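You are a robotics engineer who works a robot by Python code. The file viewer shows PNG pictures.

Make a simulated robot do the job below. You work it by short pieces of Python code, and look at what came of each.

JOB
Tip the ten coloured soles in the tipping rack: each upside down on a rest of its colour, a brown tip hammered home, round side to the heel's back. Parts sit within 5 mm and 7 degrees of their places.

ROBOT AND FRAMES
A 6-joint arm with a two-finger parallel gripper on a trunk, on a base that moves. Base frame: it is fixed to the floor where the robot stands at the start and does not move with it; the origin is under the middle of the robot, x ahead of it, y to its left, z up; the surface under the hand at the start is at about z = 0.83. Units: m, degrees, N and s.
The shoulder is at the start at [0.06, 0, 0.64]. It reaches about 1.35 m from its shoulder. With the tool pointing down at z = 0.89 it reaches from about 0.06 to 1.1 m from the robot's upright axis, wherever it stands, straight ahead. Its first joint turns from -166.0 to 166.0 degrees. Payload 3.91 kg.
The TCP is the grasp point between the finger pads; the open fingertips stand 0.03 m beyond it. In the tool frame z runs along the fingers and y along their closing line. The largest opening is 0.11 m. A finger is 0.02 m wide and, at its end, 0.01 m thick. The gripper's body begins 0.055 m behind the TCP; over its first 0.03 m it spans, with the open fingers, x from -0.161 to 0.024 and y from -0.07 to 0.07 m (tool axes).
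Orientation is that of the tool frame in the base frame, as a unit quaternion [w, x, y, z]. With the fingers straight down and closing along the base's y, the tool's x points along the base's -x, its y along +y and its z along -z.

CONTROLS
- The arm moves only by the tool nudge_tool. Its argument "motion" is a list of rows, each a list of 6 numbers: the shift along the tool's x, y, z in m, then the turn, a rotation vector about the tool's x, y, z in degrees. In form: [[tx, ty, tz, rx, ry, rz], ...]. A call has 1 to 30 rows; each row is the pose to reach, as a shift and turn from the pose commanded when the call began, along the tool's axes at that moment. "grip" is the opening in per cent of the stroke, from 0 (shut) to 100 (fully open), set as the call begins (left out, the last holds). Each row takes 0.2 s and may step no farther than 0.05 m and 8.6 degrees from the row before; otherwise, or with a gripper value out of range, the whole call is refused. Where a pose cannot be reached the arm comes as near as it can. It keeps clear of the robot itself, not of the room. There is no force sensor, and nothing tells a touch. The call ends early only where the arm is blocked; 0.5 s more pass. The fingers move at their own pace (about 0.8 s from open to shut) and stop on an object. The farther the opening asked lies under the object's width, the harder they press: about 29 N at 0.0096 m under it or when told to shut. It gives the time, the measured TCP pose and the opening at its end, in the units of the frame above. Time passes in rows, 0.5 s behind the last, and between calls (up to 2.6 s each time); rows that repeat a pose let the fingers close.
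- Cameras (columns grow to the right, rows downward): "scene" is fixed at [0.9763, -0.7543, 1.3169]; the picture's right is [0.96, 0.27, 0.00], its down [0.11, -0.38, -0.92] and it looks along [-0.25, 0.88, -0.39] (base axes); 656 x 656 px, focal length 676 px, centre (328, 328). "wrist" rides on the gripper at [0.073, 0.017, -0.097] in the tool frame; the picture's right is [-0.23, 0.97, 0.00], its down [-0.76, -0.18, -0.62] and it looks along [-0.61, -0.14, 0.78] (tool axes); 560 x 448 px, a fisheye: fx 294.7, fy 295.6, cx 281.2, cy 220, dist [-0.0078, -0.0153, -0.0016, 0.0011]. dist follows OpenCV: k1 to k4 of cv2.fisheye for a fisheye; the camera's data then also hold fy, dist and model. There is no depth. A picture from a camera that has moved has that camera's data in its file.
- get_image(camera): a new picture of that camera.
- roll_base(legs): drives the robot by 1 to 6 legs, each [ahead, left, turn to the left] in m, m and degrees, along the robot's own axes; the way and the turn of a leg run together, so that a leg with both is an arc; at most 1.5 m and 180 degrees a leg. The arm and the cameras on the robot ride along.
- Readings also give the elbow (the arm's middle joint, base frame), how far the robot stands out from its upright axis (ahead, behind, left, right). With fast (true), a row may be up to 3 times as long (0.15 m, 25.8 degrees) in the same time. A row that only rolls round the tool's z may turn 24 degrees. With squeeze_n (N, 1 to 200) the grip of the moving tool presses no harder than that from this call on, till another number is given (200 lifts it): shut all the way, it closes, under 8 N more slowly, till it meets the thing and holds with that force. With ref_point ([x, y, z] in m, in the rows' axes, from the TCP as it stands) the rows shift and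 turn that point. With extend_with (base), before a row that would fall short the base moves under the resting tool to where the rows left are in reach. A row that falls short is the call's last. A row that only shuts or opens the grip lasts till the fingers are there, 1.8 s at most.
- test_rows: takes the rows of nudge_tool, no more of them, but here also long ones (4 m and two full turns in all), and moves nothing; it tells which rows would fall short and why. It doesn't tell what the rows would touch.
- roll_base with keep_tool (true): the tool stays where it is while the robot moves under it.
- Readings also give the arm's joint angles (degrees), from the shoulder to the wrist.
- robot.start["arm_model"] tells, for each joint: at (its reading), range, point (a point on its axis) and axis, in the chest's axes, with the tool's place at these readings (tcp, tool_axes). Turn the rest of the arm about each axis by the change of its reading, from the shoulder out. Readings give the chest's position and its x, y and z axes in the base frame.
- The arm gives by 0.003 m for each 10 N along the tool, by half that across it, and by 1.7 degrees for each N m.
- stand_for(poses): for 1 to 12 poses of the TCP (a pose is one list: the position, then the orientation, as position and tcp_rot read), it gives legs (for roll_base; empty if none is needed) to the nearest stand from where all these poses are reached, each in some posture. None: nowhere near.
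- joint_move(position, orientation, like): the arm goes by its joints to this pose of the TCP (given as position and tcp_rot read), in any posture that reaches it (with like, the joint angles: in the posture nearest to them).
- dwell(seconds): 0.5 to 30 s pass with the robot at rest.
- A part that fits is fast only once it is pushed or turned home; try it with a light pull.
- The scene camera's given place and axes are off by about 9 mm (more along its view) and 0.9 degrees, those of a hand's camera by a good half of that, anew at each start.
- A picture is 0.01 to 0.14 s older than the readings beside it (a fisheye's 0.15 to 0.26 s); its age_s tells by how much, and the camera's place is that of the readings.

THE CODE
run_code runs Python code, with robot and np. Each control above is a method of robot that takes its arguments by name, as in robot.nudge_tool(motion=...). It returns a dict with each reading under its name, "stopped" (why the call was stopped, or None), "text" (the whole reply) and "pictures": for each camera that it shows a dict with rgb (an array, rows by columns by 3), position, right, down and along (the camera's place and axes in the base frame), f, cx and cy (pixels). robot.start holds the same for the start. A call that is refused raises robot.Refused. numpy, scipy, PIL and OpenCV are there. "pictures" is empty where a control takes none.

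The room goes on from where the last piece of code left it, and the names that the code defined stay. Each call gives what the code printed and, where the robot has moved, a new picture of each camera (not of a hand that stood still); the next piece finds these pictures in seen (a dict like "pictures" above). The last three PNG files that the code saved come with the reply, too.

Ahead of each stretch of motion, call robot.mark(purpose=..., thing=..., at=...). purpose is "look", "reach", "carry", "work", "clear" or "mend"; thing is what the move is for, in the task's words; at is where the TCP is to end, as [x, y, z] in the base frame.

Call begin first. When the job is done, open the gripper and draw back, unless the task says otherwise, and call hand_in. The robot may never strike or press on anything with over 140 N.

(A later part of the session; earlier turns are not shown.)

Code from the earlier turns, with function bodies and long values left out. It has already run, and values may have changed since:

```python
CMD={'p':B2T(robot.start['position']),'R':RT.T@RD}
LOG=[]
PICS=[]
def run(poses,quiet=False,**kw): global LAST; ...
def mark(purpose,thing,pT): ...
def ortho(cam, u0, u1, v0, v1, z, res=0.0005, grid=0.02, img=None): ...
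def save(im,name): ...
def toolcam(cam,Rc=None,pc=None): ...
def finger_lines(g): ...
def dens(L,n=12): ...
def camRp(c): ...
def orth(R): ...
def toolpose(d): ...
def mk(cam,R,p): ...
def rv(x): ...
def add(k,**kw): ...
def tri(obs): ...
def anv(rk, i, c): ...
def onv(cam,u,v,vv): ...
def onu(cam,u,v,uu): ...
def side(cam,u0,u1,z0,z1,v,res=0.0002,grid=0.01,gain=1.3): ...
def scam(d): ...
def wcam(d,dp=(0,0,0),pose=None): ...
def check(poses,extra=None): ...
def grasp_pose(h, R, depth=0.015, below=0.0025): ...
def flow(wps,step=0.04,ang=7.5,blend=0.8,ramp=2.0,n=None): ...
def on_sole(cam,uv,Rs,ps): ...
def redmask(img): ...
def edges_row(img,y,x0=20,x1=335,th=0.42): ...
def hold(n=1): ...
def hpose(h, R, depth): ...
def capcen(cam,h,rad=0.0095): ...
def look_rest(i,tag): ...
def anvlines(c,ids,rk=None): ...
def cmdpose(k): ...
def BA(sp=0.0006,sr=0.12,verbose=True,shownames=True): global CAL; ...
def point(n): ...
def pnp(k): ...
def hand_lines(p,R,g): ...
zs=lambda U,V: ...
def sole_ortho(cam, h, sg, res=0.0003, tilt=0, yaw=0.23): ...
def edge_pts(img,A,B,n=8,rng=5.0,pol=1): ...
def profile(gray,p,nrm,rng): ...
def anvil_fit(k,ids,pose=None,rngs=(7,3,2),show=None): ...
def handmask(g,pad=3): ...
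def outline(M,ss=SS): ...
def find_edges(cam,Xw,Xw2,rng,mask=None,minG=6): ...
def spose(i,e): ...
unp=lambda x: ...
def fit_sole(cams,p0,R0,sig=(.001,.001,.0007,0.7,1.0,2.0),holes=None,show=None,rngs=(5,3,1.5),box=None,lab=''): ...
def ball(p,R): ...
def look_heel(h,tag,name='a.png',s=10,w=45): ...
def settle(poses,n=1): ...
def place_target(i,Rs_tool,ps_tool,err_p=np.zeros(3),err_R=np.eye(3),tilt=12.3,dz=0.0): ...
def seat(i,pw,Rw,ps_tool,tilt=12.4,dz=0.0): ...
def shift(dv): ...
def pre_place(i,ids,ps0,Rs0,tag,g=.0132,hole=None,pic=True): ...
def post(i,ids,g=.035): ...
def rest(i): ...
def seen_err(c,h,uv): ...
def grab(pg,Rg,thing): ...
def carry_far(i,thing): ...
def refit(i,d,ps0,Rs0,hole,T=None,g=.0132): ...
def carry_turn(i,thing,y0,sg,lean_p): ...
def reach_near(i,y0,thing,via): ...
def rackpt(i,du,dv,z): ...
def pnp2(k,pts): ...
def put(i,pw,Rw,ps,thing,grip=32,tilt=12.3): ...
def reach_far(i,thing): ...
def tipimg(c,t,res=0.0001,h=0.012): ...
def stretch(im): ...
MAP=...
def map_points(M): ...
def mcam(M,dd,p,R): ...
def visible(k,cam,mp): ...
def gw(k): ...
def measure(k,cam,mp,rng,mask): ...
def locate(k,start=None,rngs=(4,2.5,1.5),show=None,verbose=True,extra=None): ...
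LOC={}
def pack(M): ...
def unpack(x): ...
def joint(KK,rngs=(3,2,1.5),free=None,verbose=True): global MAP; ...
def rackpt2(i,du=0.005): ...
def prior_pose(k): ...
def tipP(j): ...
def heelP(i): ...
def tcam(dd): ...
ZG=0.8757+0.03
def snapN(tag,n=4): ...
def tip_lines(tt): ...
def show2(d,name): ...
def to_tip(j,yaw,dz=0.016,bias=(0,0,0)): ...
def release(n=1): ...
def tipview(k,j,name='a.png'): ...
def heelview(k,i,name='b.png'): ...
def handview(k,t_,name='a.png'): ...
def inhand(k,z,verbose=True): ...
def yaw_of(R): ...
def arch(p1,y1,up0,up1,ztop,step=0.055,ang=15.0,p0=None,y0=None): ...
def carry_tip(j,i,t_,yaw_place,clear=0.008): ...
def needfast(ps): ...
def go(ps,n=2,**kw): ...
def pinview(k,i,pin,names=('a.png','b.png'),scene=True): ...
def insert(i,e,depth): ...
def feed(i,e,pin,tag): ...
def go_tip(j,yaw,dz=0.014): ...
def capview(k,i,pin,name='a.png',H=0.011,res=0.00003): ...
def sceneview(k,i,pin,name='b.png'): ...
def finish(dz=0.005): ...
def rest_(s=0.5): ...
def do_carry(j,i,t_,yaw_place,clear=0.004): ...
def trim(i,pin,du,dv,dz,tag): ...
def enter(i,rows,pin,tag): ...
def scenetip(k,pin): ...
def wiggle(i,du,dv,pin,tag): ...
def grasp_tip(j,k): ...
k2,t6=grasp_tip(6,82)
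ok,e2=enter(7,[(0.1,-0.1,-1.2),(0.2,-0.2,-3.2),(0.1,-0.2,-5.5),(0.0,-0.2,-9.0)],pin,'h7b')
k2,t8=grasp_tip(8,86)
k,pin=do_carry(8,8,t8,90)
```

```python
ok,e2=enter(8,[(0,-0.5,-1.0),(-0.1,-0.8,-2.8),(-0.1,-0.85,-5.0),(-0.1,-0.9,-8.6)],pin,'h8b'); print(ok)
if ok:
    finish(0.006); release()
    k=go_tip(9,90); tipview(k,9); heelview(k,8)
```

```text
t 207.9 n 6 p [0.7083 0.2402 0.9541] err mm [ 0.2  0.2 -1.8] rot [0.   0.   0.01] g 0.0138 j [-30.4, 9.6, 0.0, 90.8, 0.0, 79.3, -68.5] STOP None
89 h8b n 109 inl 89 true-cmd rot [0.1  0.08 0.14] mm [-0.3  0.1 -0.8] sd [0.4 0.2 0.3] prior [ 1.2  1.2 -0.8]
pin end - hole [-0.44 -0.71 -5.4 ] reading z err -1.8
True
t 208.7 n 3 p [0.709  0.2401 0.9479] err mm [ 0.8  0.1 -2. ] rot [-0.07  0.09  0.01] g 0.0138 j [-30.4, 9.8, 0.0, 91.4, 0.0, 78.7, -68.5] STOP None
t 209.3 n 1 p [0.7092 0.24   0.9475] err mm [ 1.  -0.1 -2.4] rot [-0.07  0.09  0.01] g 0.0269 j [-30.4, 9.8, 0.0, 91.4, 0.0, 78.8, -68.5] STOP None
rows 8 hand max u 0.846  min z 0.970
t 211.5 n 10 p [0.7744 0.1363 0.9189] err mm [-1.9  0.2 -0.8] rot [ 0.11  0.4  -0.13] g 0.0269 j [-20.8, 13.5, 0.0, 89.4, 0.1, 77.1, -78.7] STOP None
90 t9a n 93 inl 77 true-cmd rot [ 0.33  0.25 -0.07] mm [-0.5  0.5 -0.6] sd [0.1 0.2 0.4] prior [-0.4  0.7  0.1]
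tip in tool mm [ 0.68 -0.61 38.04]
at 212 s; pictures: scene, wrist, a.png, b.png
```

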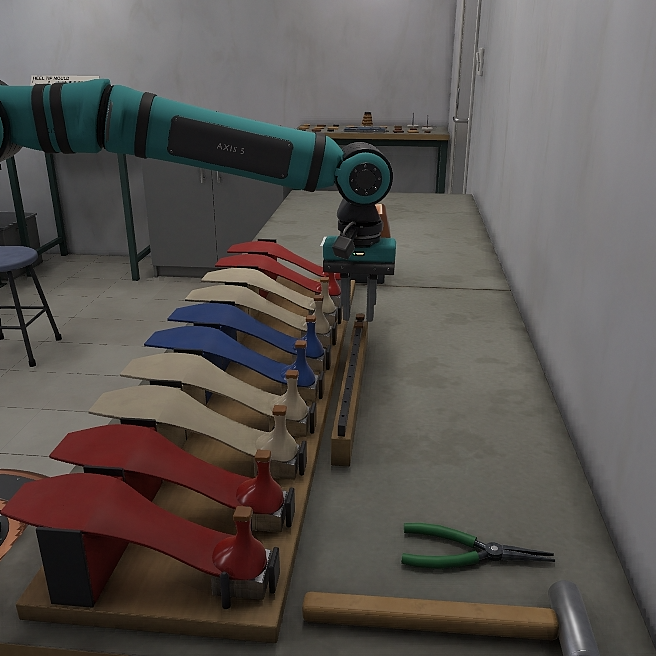

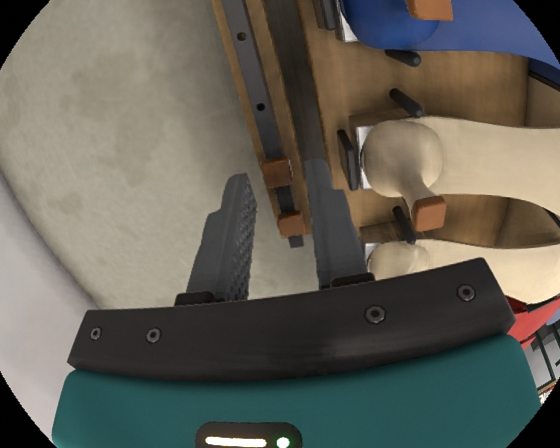

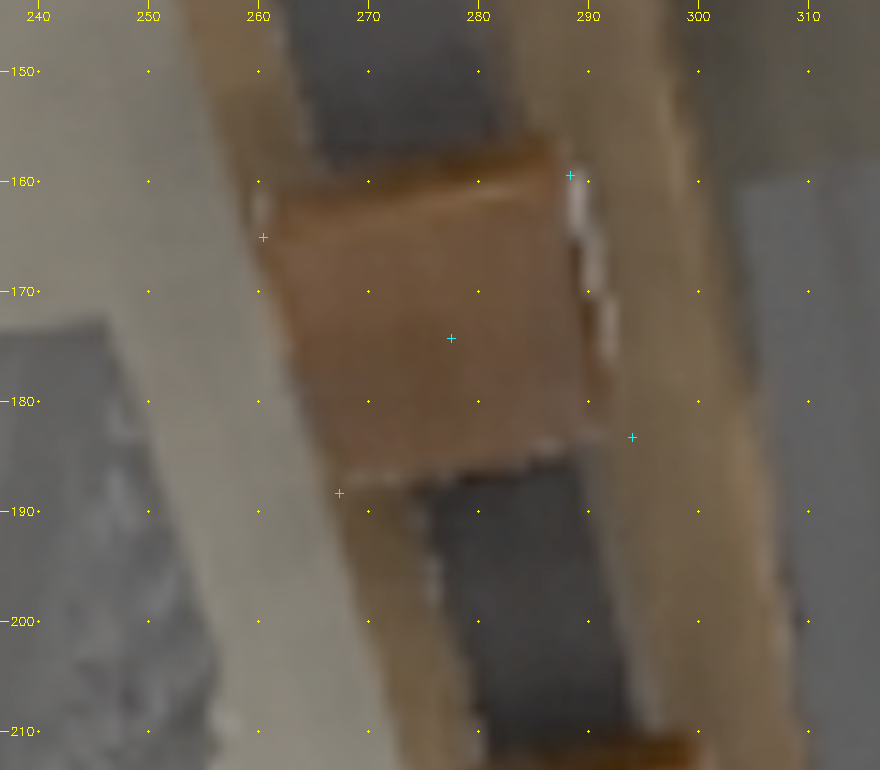

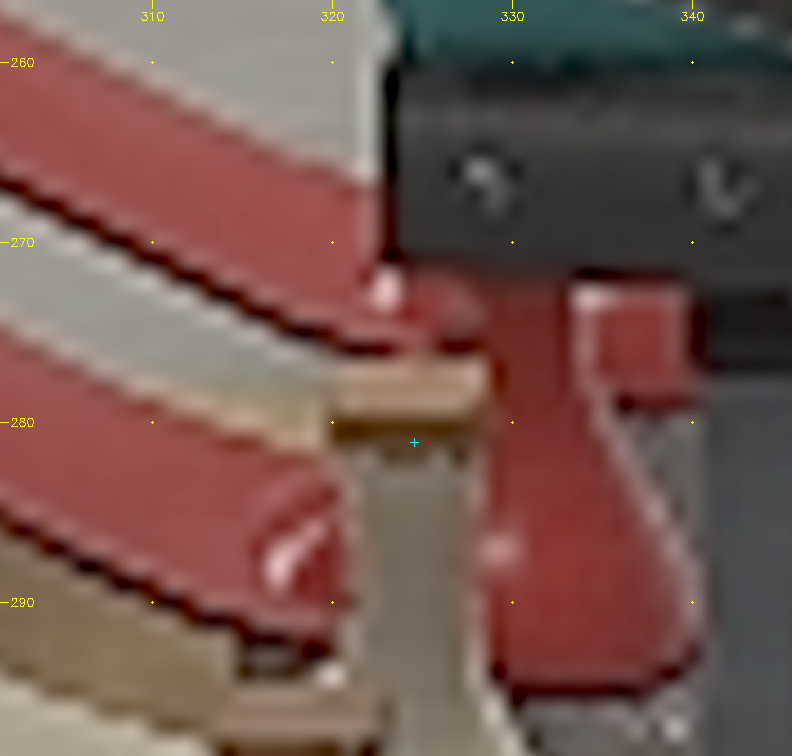

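```python
k2,t9=grasp_tip(9,90)
k,pin=do_carry(9,9,t9,0)
handview(k,t9,'c.png')
```

```text
move mm [  0.09  -0.18 -13.49]
t 212.5 n 4 p [0.7778 0.1371 0.9047] err mm [ 1.3  1.1 -1.5] rot [ 0.11  0.4  -0.13] g 0.0269 j [-20.8, 13.9, 0.0, 90.4, 0.1, 75.8, -78.7] STOP None
t 213.1 n 1 p [0.7776 0.1376 0.9052] err mm [ 1.1  1.7 -1. ] rot [ 0.06 -0.25 -0.05] g 0.014 j [-20.9, 13.7, 0.0, 90.5, 0.0, 75.3, -78.6] STOP None
91 t9g n 62 inl 52 true-cmd rot [ 0.12 -0.05 -0.06] mm [ 0.4  1.4 -0.2] sd [0.1 0.2 0.4] prior [ 1.4  1.1 -0.2]
tip top in tool mm [ 1.29  0.48 24.94]
edges x mm [ 1.  -0.2]
t 216.1 n 12 p [0.7096 0.332  0.9642] err mm [-0.8 -0.2 -0.1] rot [-0.11  0.12 -0.15] g 0.014 j [-37.1, 13.4, 0.0, 85.0, 0.0, 81.6, 27.2] STOP None
t 216.6 err [-0.8 -0.2 -0.1] [-37.1, 13.4, 0.0, 84.9, 0.0, 81.6, 27.2]
92 h9a n 111 inl 102 true-cmd rot [-0.01  0.28 -0.03] mm [-2.1  0.8  1.1] sd [0.5 0.1 0.3] prior [-0.8 -0.3  0.2]
pin end - map hole mm [-2.28  0.79  5.1 ]
scene hole, pin [[330.9, 265.2], [329.8, 262.4]]
at 217 s; pictures: scene, wrist, a.png, b.png, c.png
```

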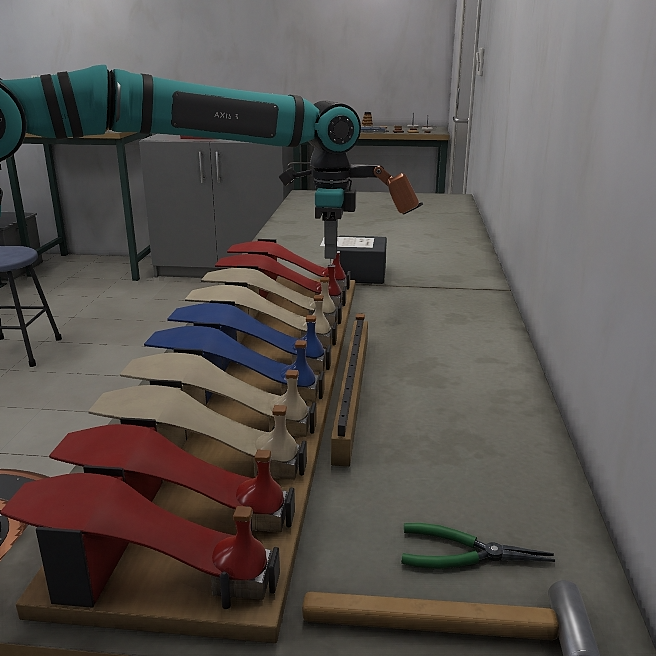

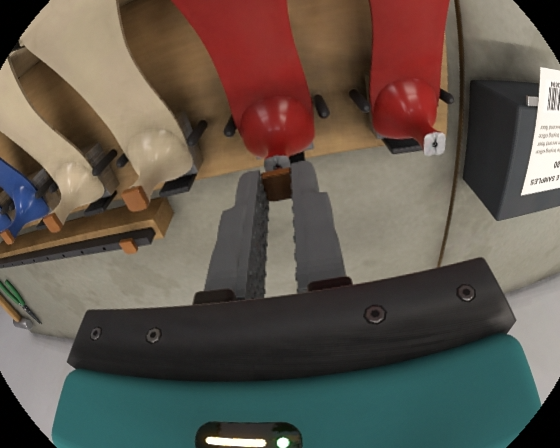

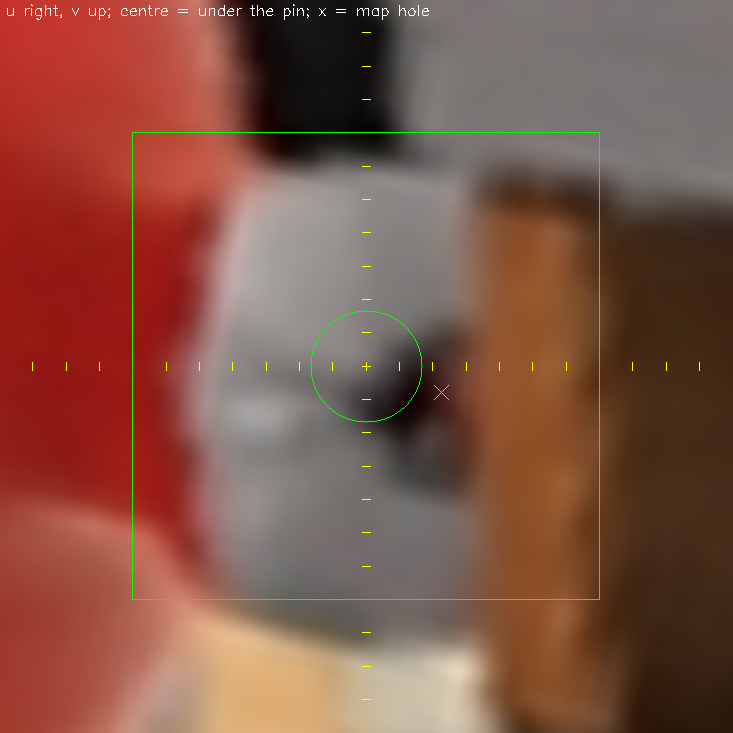

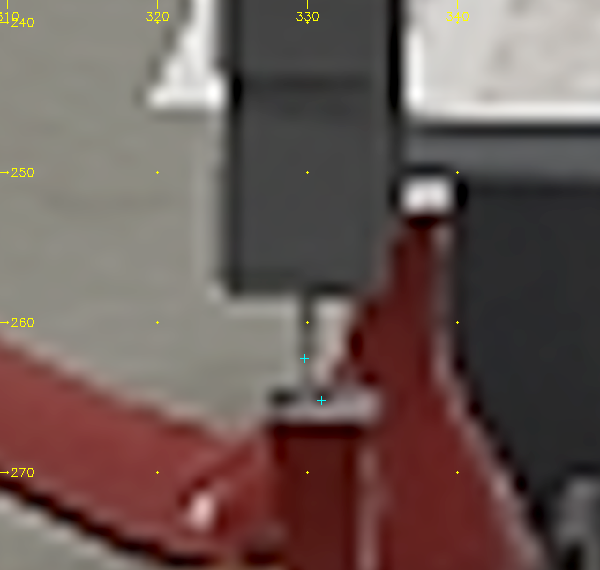

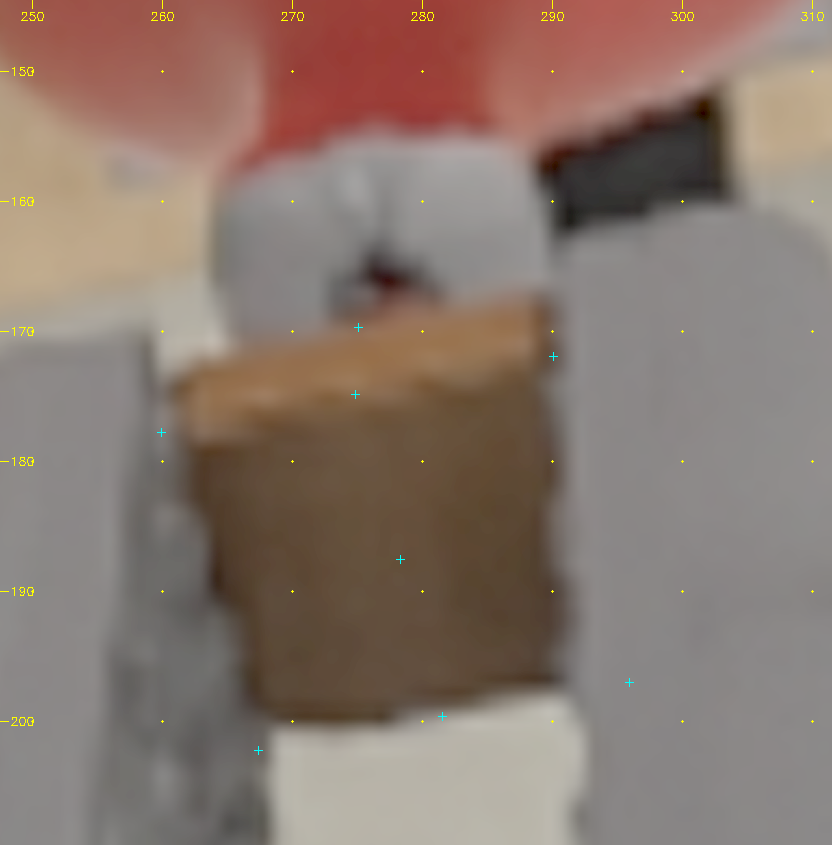

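```python
k=trim(9,pin,1.1,-0.6,-2.6,'h9b')
```

```text
t 217.6 n 5 p [0.7107 0.3311 0.9626] err mm [-0.7 -0.5  0.9] rot [-0.11  0.12 -0.03] g 0.014 j [-37.1, 13.5, 0.0, 85.0, 0.0, 81.4, 27.1] STOP None
93 h9b n 114 inl 107 true-cmd rot [-0.03  0.3  -0.03] mm [-1.7  0.9  1.4] sd [0.4 0.1 0.3] prior [-0.5 -0.   0.9]
pin end - map hole mm [-0.88  0.27  2.78]
scene hole, pin [[330.9, 265.2], [330.5, 263.7]]
at 218 s; pictures: scene, wrist, a.png, b.png
```

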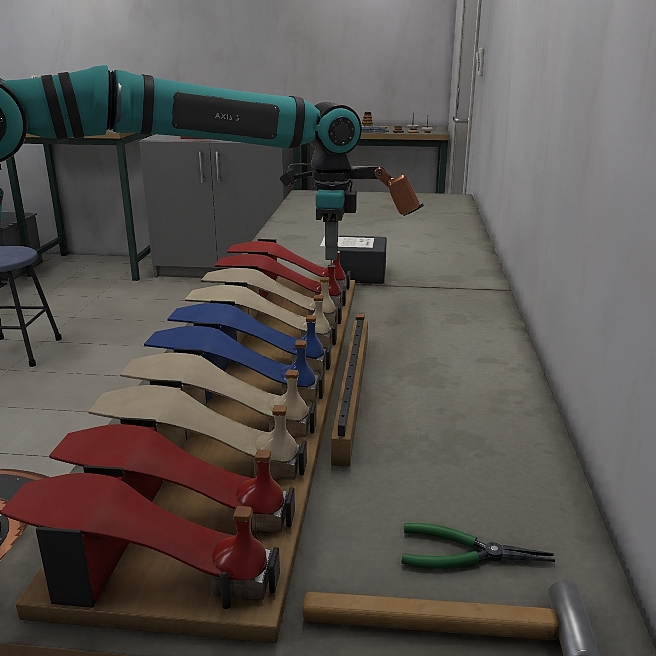

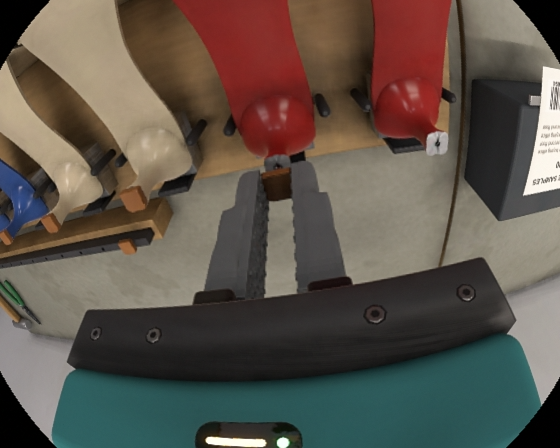

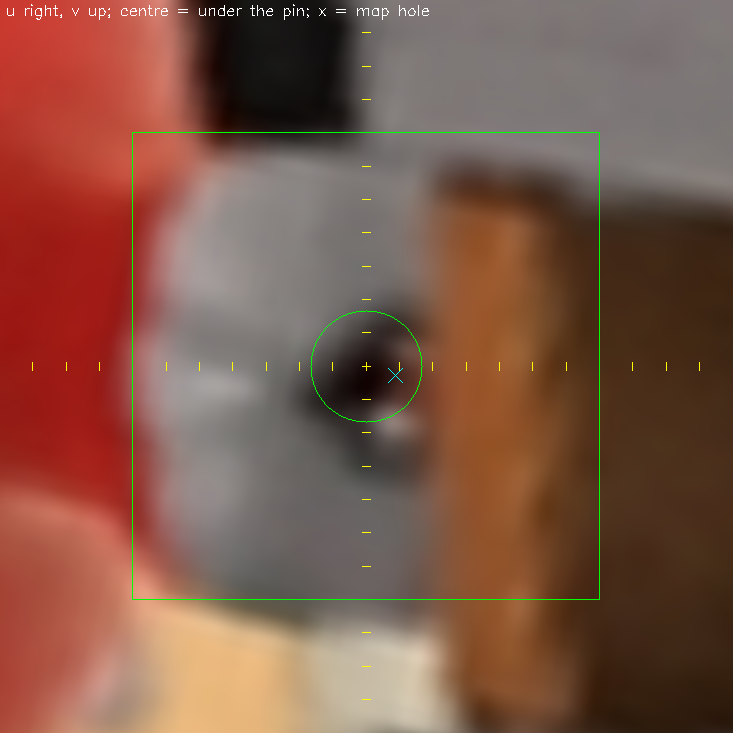

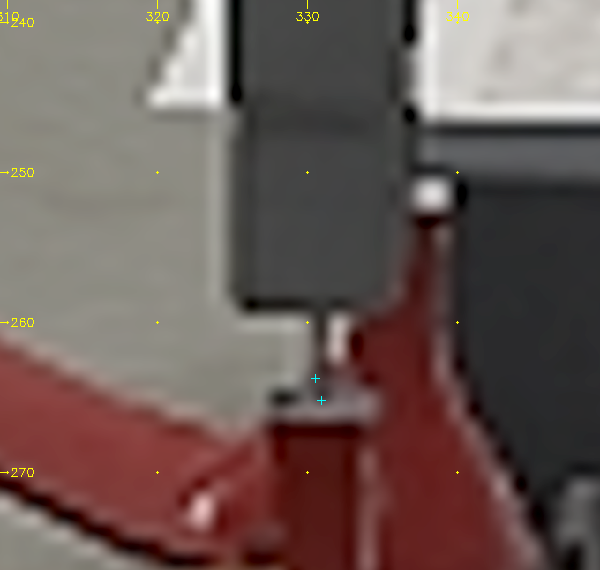

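```python
ok,e2=enter(9,[(0.1,-0.3,-1.0),(0.15,-0.5,-3.4),(0.15,-0.5,-7.0)],pin,'h9c'); print(ok)
if ok:
    finish(0.006); release()
    k=go_tip(10,90); tipview(k,10); heelview(k,9)
```

```text
t 218.7 n 5 p [0.7111 0.3318 0.958 ] err mm [-0.4  0.6  3.3] rot [ 0.    0.   -0.03] g 0.014 j [-37.0, 13.6, 0.0, 85.2, 0.0, 81.0, 27.0] STOP None
94 h9c n 112 inl 107 true-cmd rot [ 0.14  0.09 -0.07] mm [-1.5  1.8  5.8] sd [0.5 0.1 0.3] prior [-0.6  0.7  4. ]
pin end - hole [-0.31  0.84  0.16] reading z err 3.3
pin end - map hole mm [-0.31  0.84  0.16]
scene hole, pin [[330.9, 265.2], [330.8, 265.0]]
False
at 219 s; pictures: scene, wrist, a.png, b.png
```

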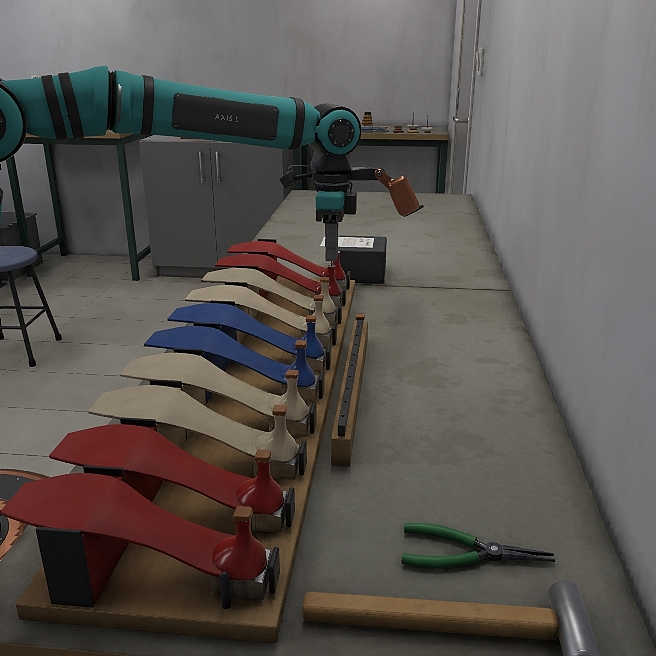

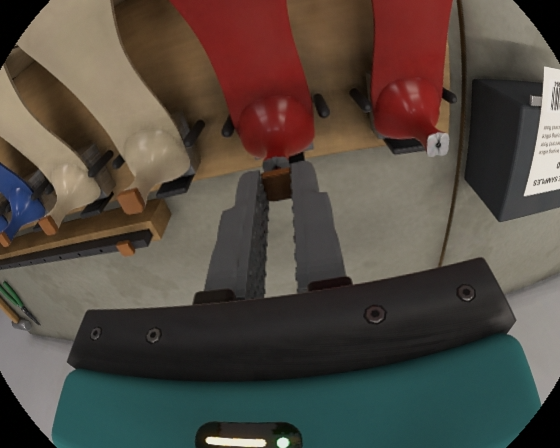

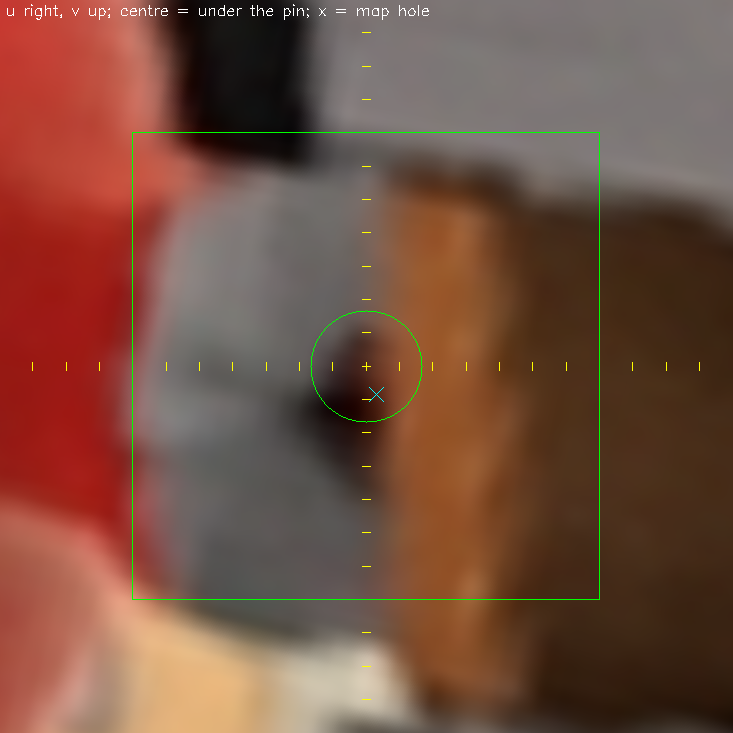

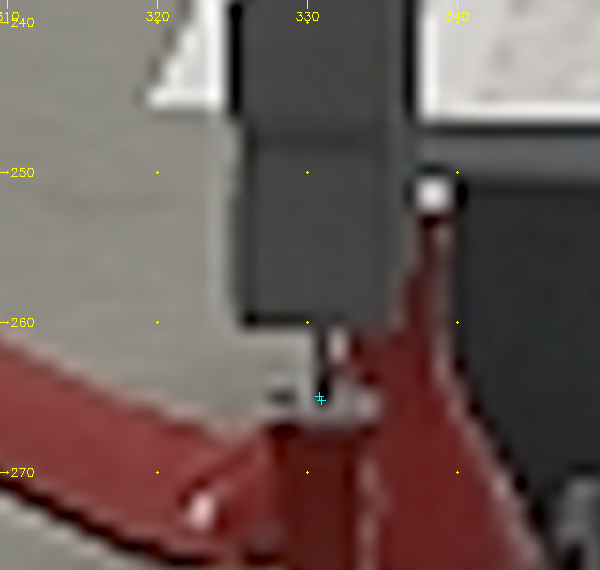

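```python
def wiggle(i,du,dv,pin,tag,lift=1.8):
    p0=CMD['p'].copy(); R0=CMD['R'].copy()
    rows=[(du*0.4,dv*0.4,lift),(du,dv,lift*0.8),(du,dv,0)]
    ps=[(p0+np.array(r_)*1e-3,R0) for r_ in rows]
    mark('mend','brown tip',ps[-1][0])
    run(settle(ps,2))
    snapN(tag,2); k=len(PICS)-1
    res=locate(k); LOC[k]=res[:2]; pt,Rt=LOC[k]
    e2=pt+Rt@pin-heelP(i); rz=LOG[-1]['p'][2]-LOG[-1]['cp'][2]
    print('pin end - hole',np.round(e2*1e3,2),'reading z err',round(rz*1e3,1))
    ok=e2[2]<-0.0028 and rz<0.0015
    if not ok: capview(k,i,pin); sceneview(k,i,pin)
    return ok,e2
ok,e2=wiggle(9,0.2,-1.3,pin,'h9d',lift=3.0); print(ok)
if ok:
    finish(0.006); release()
    k=go_tip(10,90); tipview(k,10); heelview(k,9)
```

```text
t 219.8 n 5 p [0.7125 0.3309 0.9529] err mm [ 0.7  1.1 -1.8] rot [-0.1   0.24 -0.15] g 0.014 j [-36.9, 13.7, 0.0, 85.7, 0.0, 80.6, 26.9] STOP None
95 h9d n 107 inl 97 true-cmd rot [-0.2   0.37 -0.26] mm [0.2 2.1 0.2] sd [0.6 0.1 0.3] prior [ 0.8  0.7 -1.2]
pin end - hole [ 1.39 -0.45 -5.42] reading z err -1.8
True
t 220.9 n 3 p [0.7125 0.3309 0.9467] err mm [ 0.7  1.1 -2. ] rot [ 0.02  0.23 -0.15] g 0.014 j [-36.9, 13.7, 0.0, 86.2, 0.0, 80.0, 26.9] STOP None
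t 221.7 n 1 p [0.7126 0.3304 0.9481] err mm [ 0.9  0.6 -0.6] rot [-0.1   0.24 -0.15] g 0.0267 j [-36.9, 13.7, 0.0, 86.2, 0.0, 80.1, 26.9] STOP None
rows 11 hand max u 0.905  min z 0.970
t 224.3 n 13 p [0.7766 0.1737 0.9174] err mm [ 0.4  1.6 -2.3] rot [-0.15  0.17 -0.22] g 0.0267 j [-23.7, 14.4, 0.0, 88.4, -0.1, 77.2, -75.8] STOP None
96 t10a n 67 inl 59 true-cmd rot [0.29 0.13 0.05] mm [-0.   0.5 -0.7] sd [0.1 0.3 0.6] prior [ 0.9  1.  -1.5]
tip in tool mm [ 0.68 -0.13 37.93]
at 224 s; pictures: scene, wrist, a.png, b.png
```

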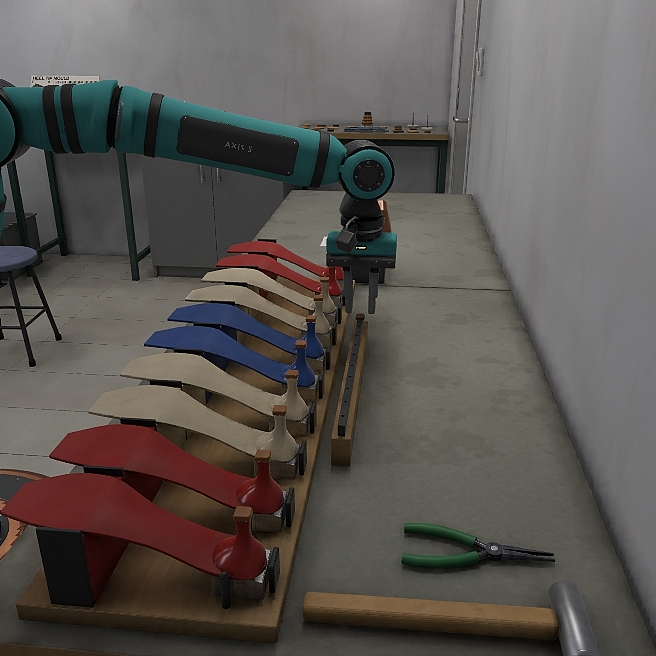

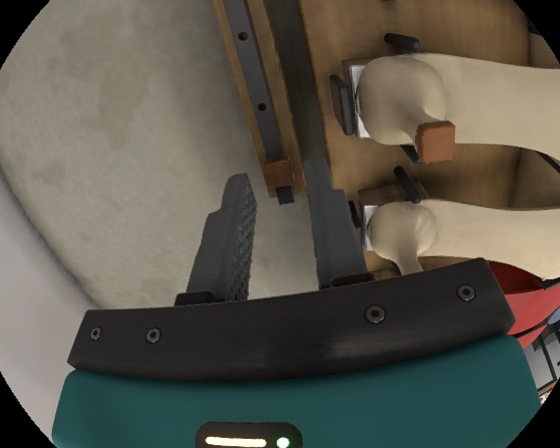

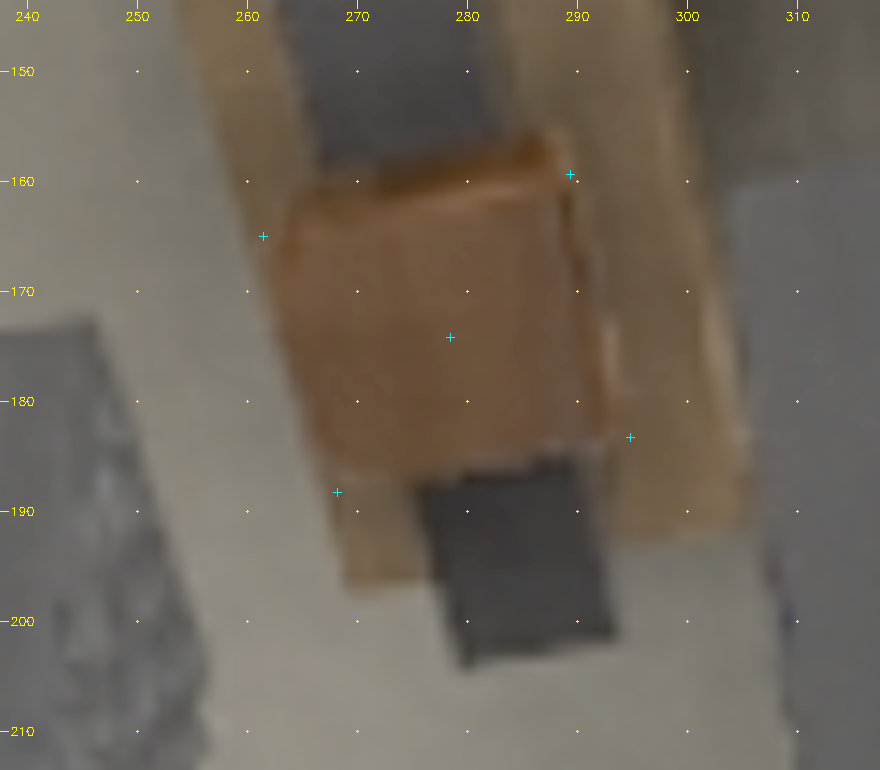

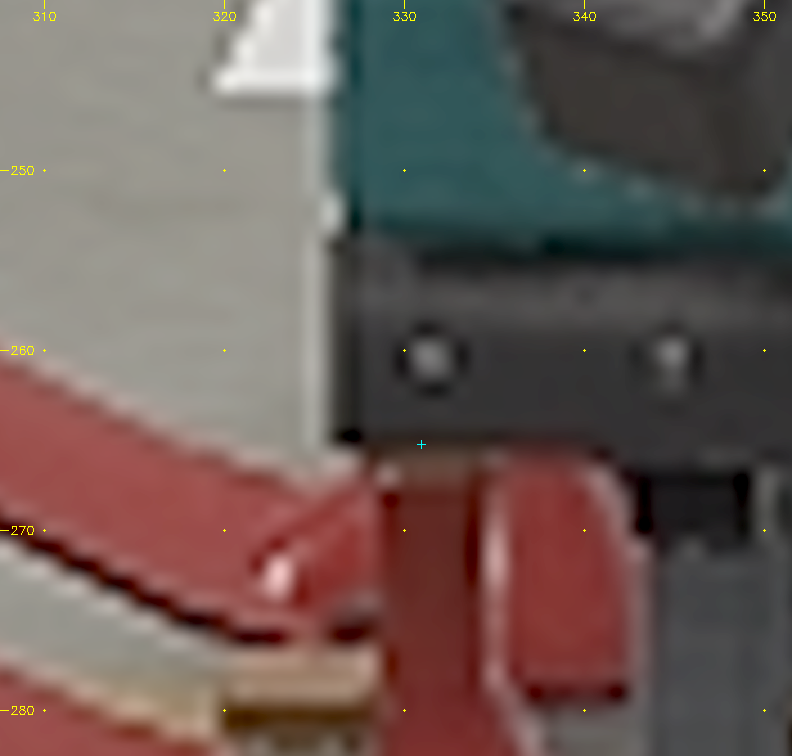

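```python
MAP['soles'][8,0]+=0.001; MAP['soles'][8,1]-=0.0004
k2,t10=grasp_tip(10,96)
k,pin=do_carry(10,10,t10,90)
handview(k,t10,'c.png')
```

```text
move mm [ -0.17  -0.2  -13.43]
t 225.3 n 4 p [0.7758 0.1717 0.906 ] err mm [-0.2 -0.2 -0.3] rot [-0.15  0.17 -0.22] g 0.0267 j [-23.6, 14.5, 0.0, 89.5, -0.1, 75.9, -75.8] STOP None
t 225.8 n 1 p [0.7767 0.1709 0.9059] err mm [ 0.6 -1.1 -0.4] rot [-0.16  0.01 -0.22] g 0.0141 j [-23.6, 14.5, 0.0, 89.5, -0.1, 75.9, -75.9] STOP None
97 t10g n 50 inl 43 true-cmd rot [ 0.05  0.08 -0.07] mm [-0.  -0.   0.2] sd [0.1 0.3 0.6] prior [1.3 0.  0.1]
tip top in tool mm [-0.19 -0.23 25.46]
edges x mm [-0.2  0.4]
t 228.5 n 12 p [0.7087 0.4262 0.9634] err mm [-0.9  1.8 -1.4] rot [-0.22  0.26  0.14] g 0.0141 j [-43.3, 18.3, 0.0, 78.2, 0.0, 83.6, -56.7] STOP None
t 229.0 err [-0.9  1.5 -1.6] [-43.2, 18.2, 0.0, 78.3, 0.0, 83.5, -56.7]
98 h10a n 60 inl 51 true-cmd rot [ 0.03 -0.18  0.25] mm [-2.4  2.5  1. ] sd [0.7 0.5 0.6] prior [ 0.1  1.7 -0.8]
pin end - map hole mm [-2.28  2.54  5.01]
scene hole, pin [[336.0, 251.2], [335.0, 248.4]]
at 229 s; pictures: scene, wrist, a.png, b.png, c.png
```

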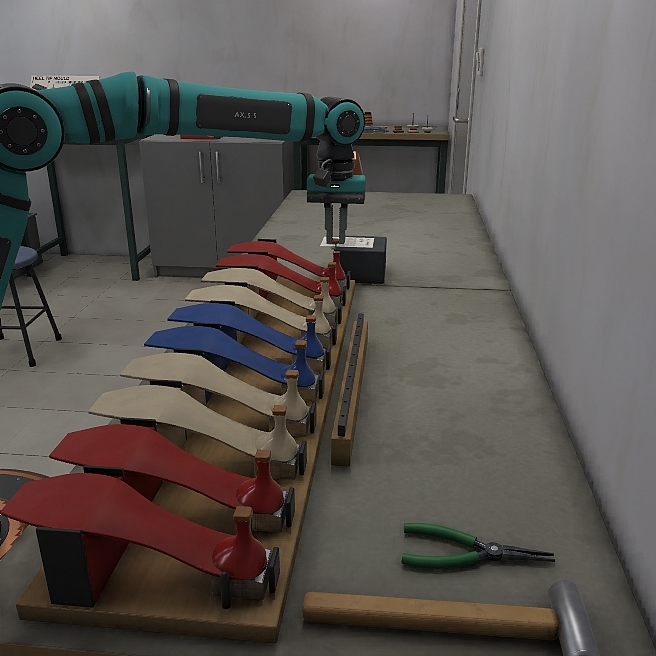

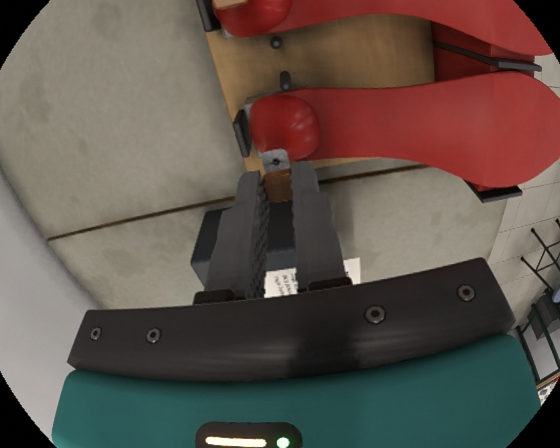

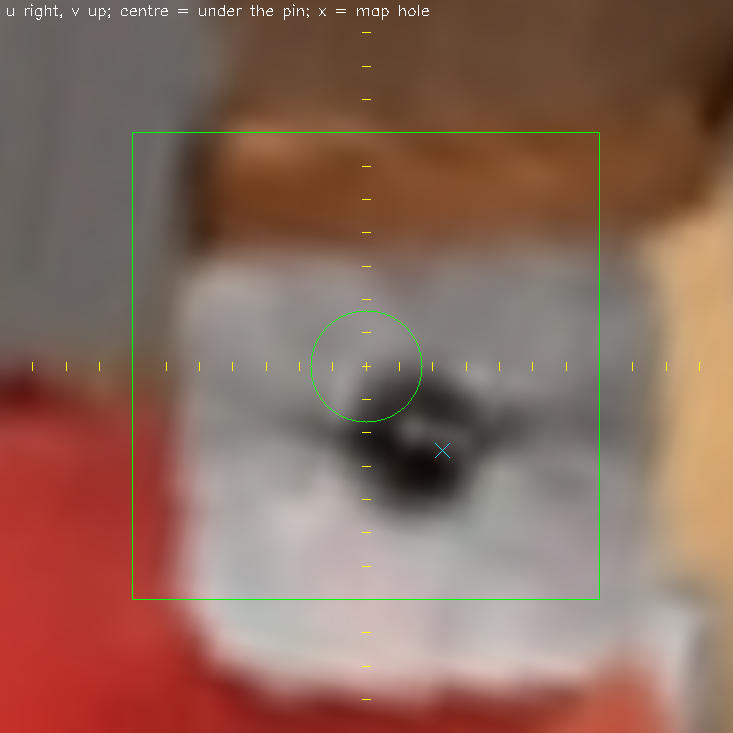

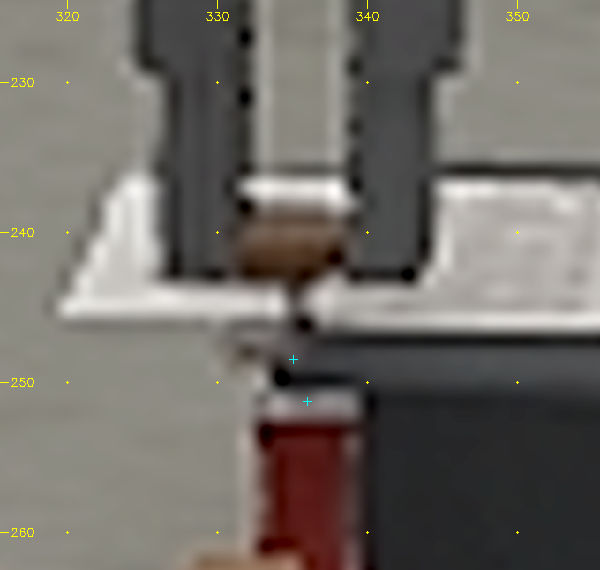

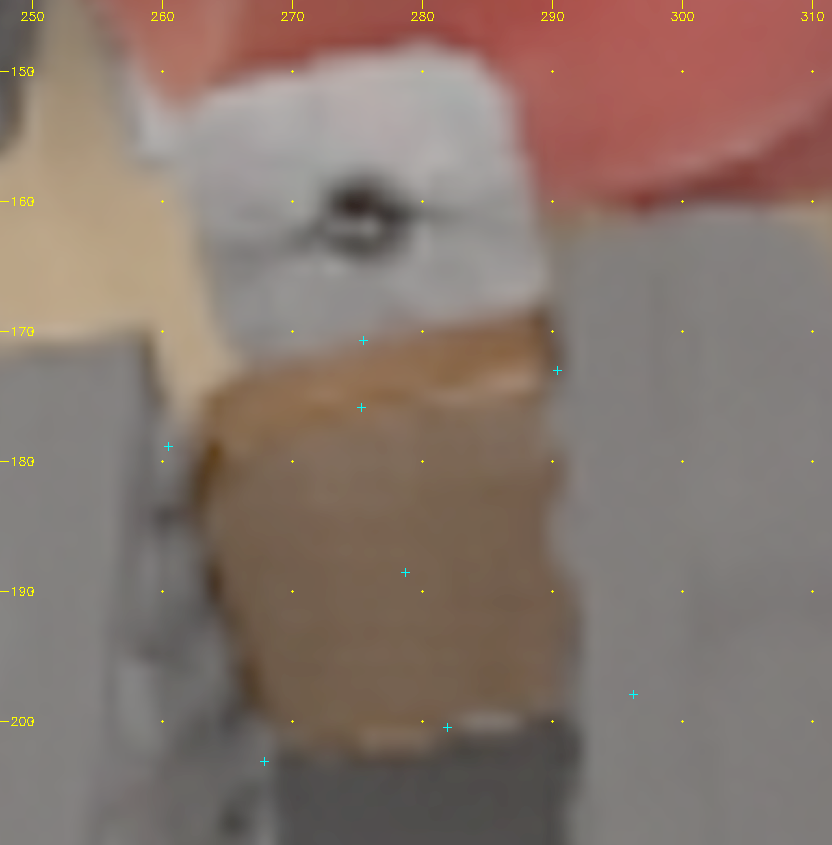

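```python
k=trim(10,pin,1.0,-1.8,-2.2,'h10b')
```

```text
t 230.1 n 5 p [0.7102 0.4248 0.9604] err mm [-0.4  2.2 -2.2] rot [-0.14  0.34  0.05] g 0.0141 j [-43.0, 18.3, 0.0, 78.5, 0.0, 83.2, -56.9] STOP None
99 h10b n 61 inl 55 true-cmd rot [ 0.06 -0.28  0.23] mm [-1.8  2.4  1. ] sd [0.6 0.4 0.5] prior [ 0.5  2.  -1.5]
pin end - map hole mm [-0.61  0.65  2.85]
scene hole, pin [[336.0, 251.2], [335.8, 249.8]]
at 230 s; pictures: scene, wrist, a.png, b.png
```

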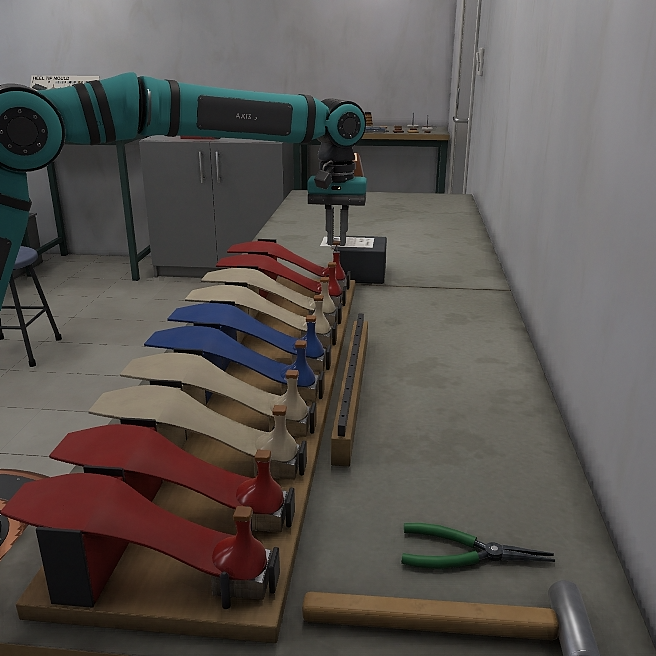

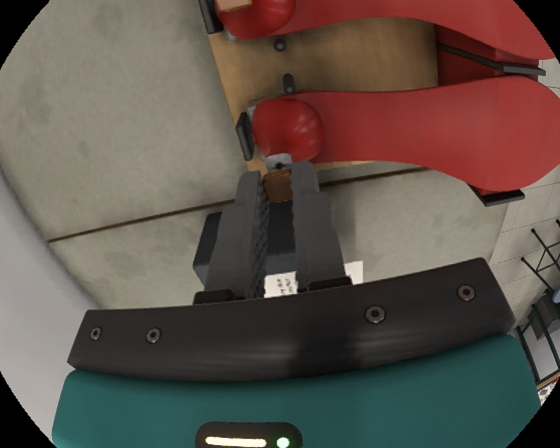

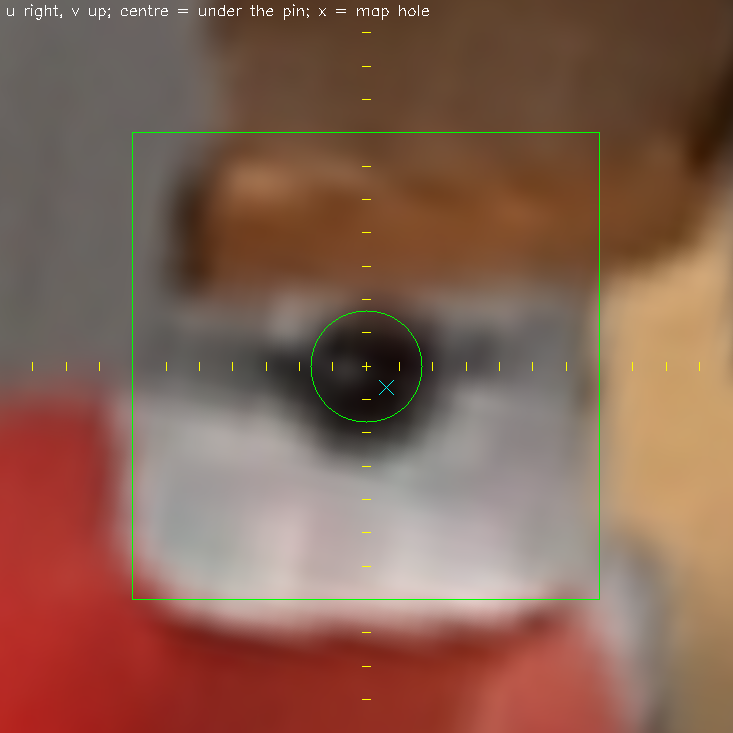

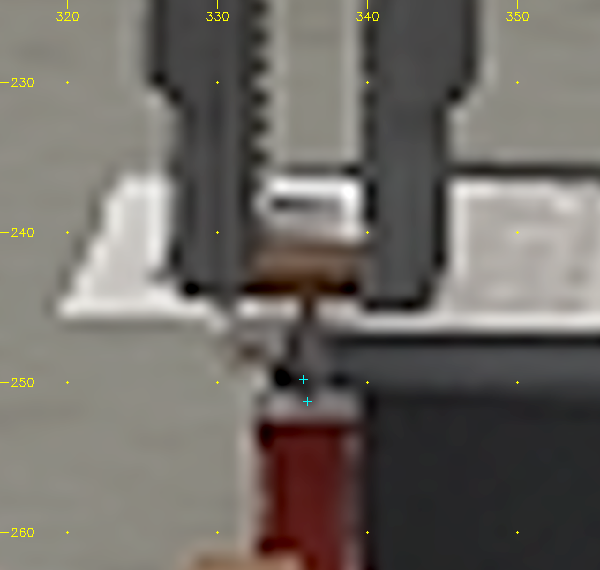

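```python
ok,e2=enter(10,[(-0.1,-0.5,-0.8),(-0.2,-0.9,-3.0),(-0.2,-0.9,-6.8)],pin,'h10c'); print(ok)
if ok:
    finish(0.006)
    snapN('h10d',3); k=len(PICS)-1
    res=locate(k); LOC[k]=res[:2]; pinview(k,10,pin)
```

```text
t 231.3 n 5 p [0.7109 0.4221 0.9535] err mm [ 0.5  0.4 -2.3] rot [-0.15  0.17  0.05] g 0.0141 j [-43.0, 18.3, 0.0, 79.1, 0.0, 82.6, -57.0] STOP None
100 h10c n 58 inl 51 true-cmd rot [-0.01 -0.33  0.25] mm [-1.   2.6  1.3] sd [0.6 0.4 0.5] prior [ 1.2  1.5 -0.9]
pin end - hole [ 0.07 -0.12 -3.72] reading z err -2.3
True
t 232.0 n 3 p [0.7118 0.4238 0.9492] err mm [ 1.4  2.1 -0.6] rot [-0.14  0.34  0.05] g 0.0141 j [-42.9, 18.3, 0.0, 79.6, 0.0, 82.1, -57.0] STOP None
101 h10d n 57 inl 51 true-cmd rot [-0.14 -0.52  0.18] mm [-1.8  1.9  4. ] sd [0.5 0.4 0.5] prior [ 1.9  1.9 -0.5]
pin end - hole mm [-0.56 -0.94 -7.01]
wrist [[278.1 177. ]
 [278.7 175.3]
 [278.9 168.8]]
scene [[336.  251.2]
 [335.7 251.4]
 [335.7 254.7]]
at 232 s; pictures: scene, wrist, a.png, b.png
```

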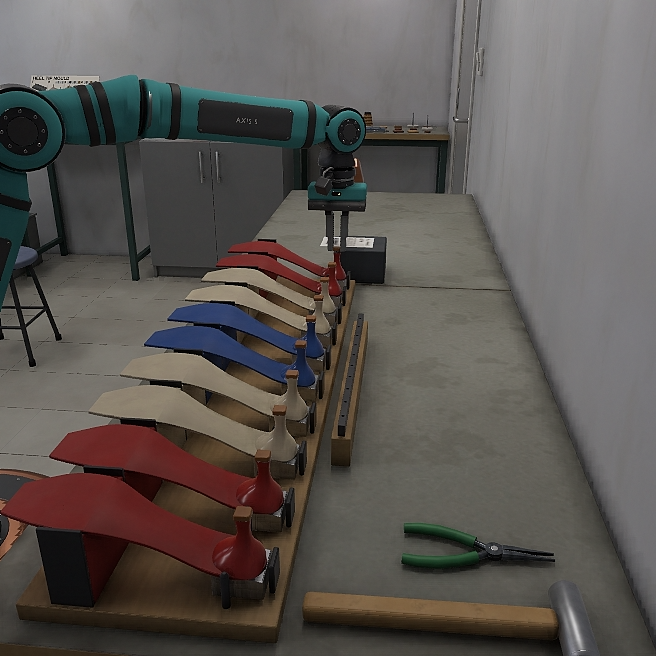

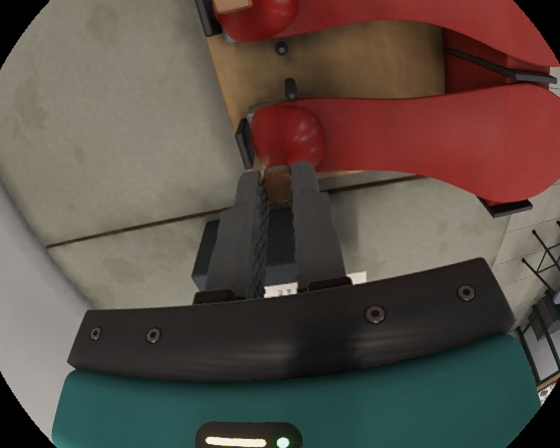

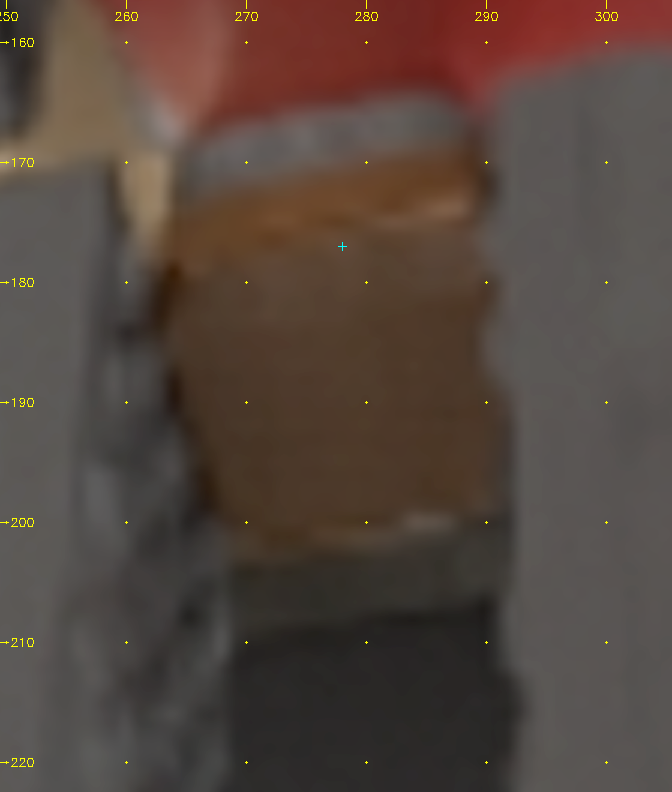

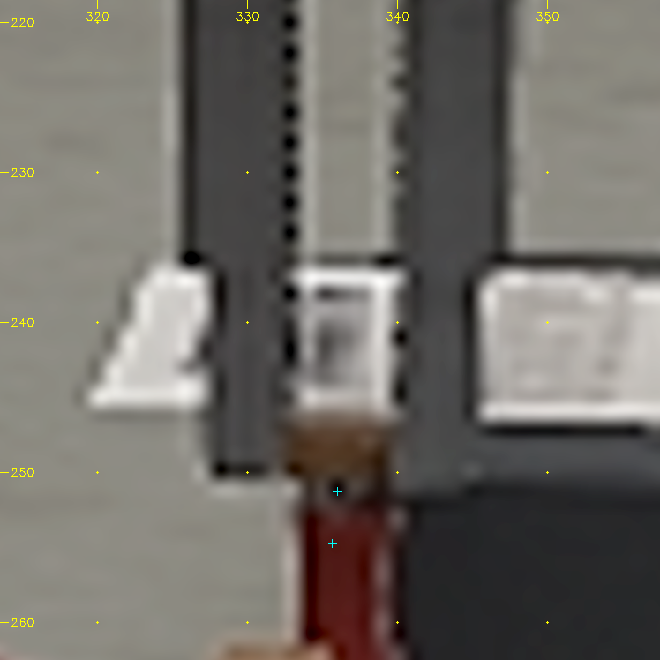

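```python
def wcamL(k): return mcam(MAP,PICS[k],*LOC[k])
a=ortho(wcamL(47),0.74,1.08,-0.52,-0.30,0.845,res=0.0004,grid=0.02,img=PICS[47]['w']['rgb'])
b=ortho(scam(PICS[-1]),0.74,1.08,-0.52,-0.30,0.845,res=0.0004,grid=0.02,img=PICS[-1]['s']['rgb'])
c=ortho(wcamL(59),0.74,1.08,-0.52,-0.30,0.845,res=0.0004,grid=0.02,img=PICS[59]['w']['rgb'])
save(a,'a.png'); save(b,'b.png'); save(c,'c.png')
```

```text
at 232 s; pictures: a.png, b.png, c.png
```

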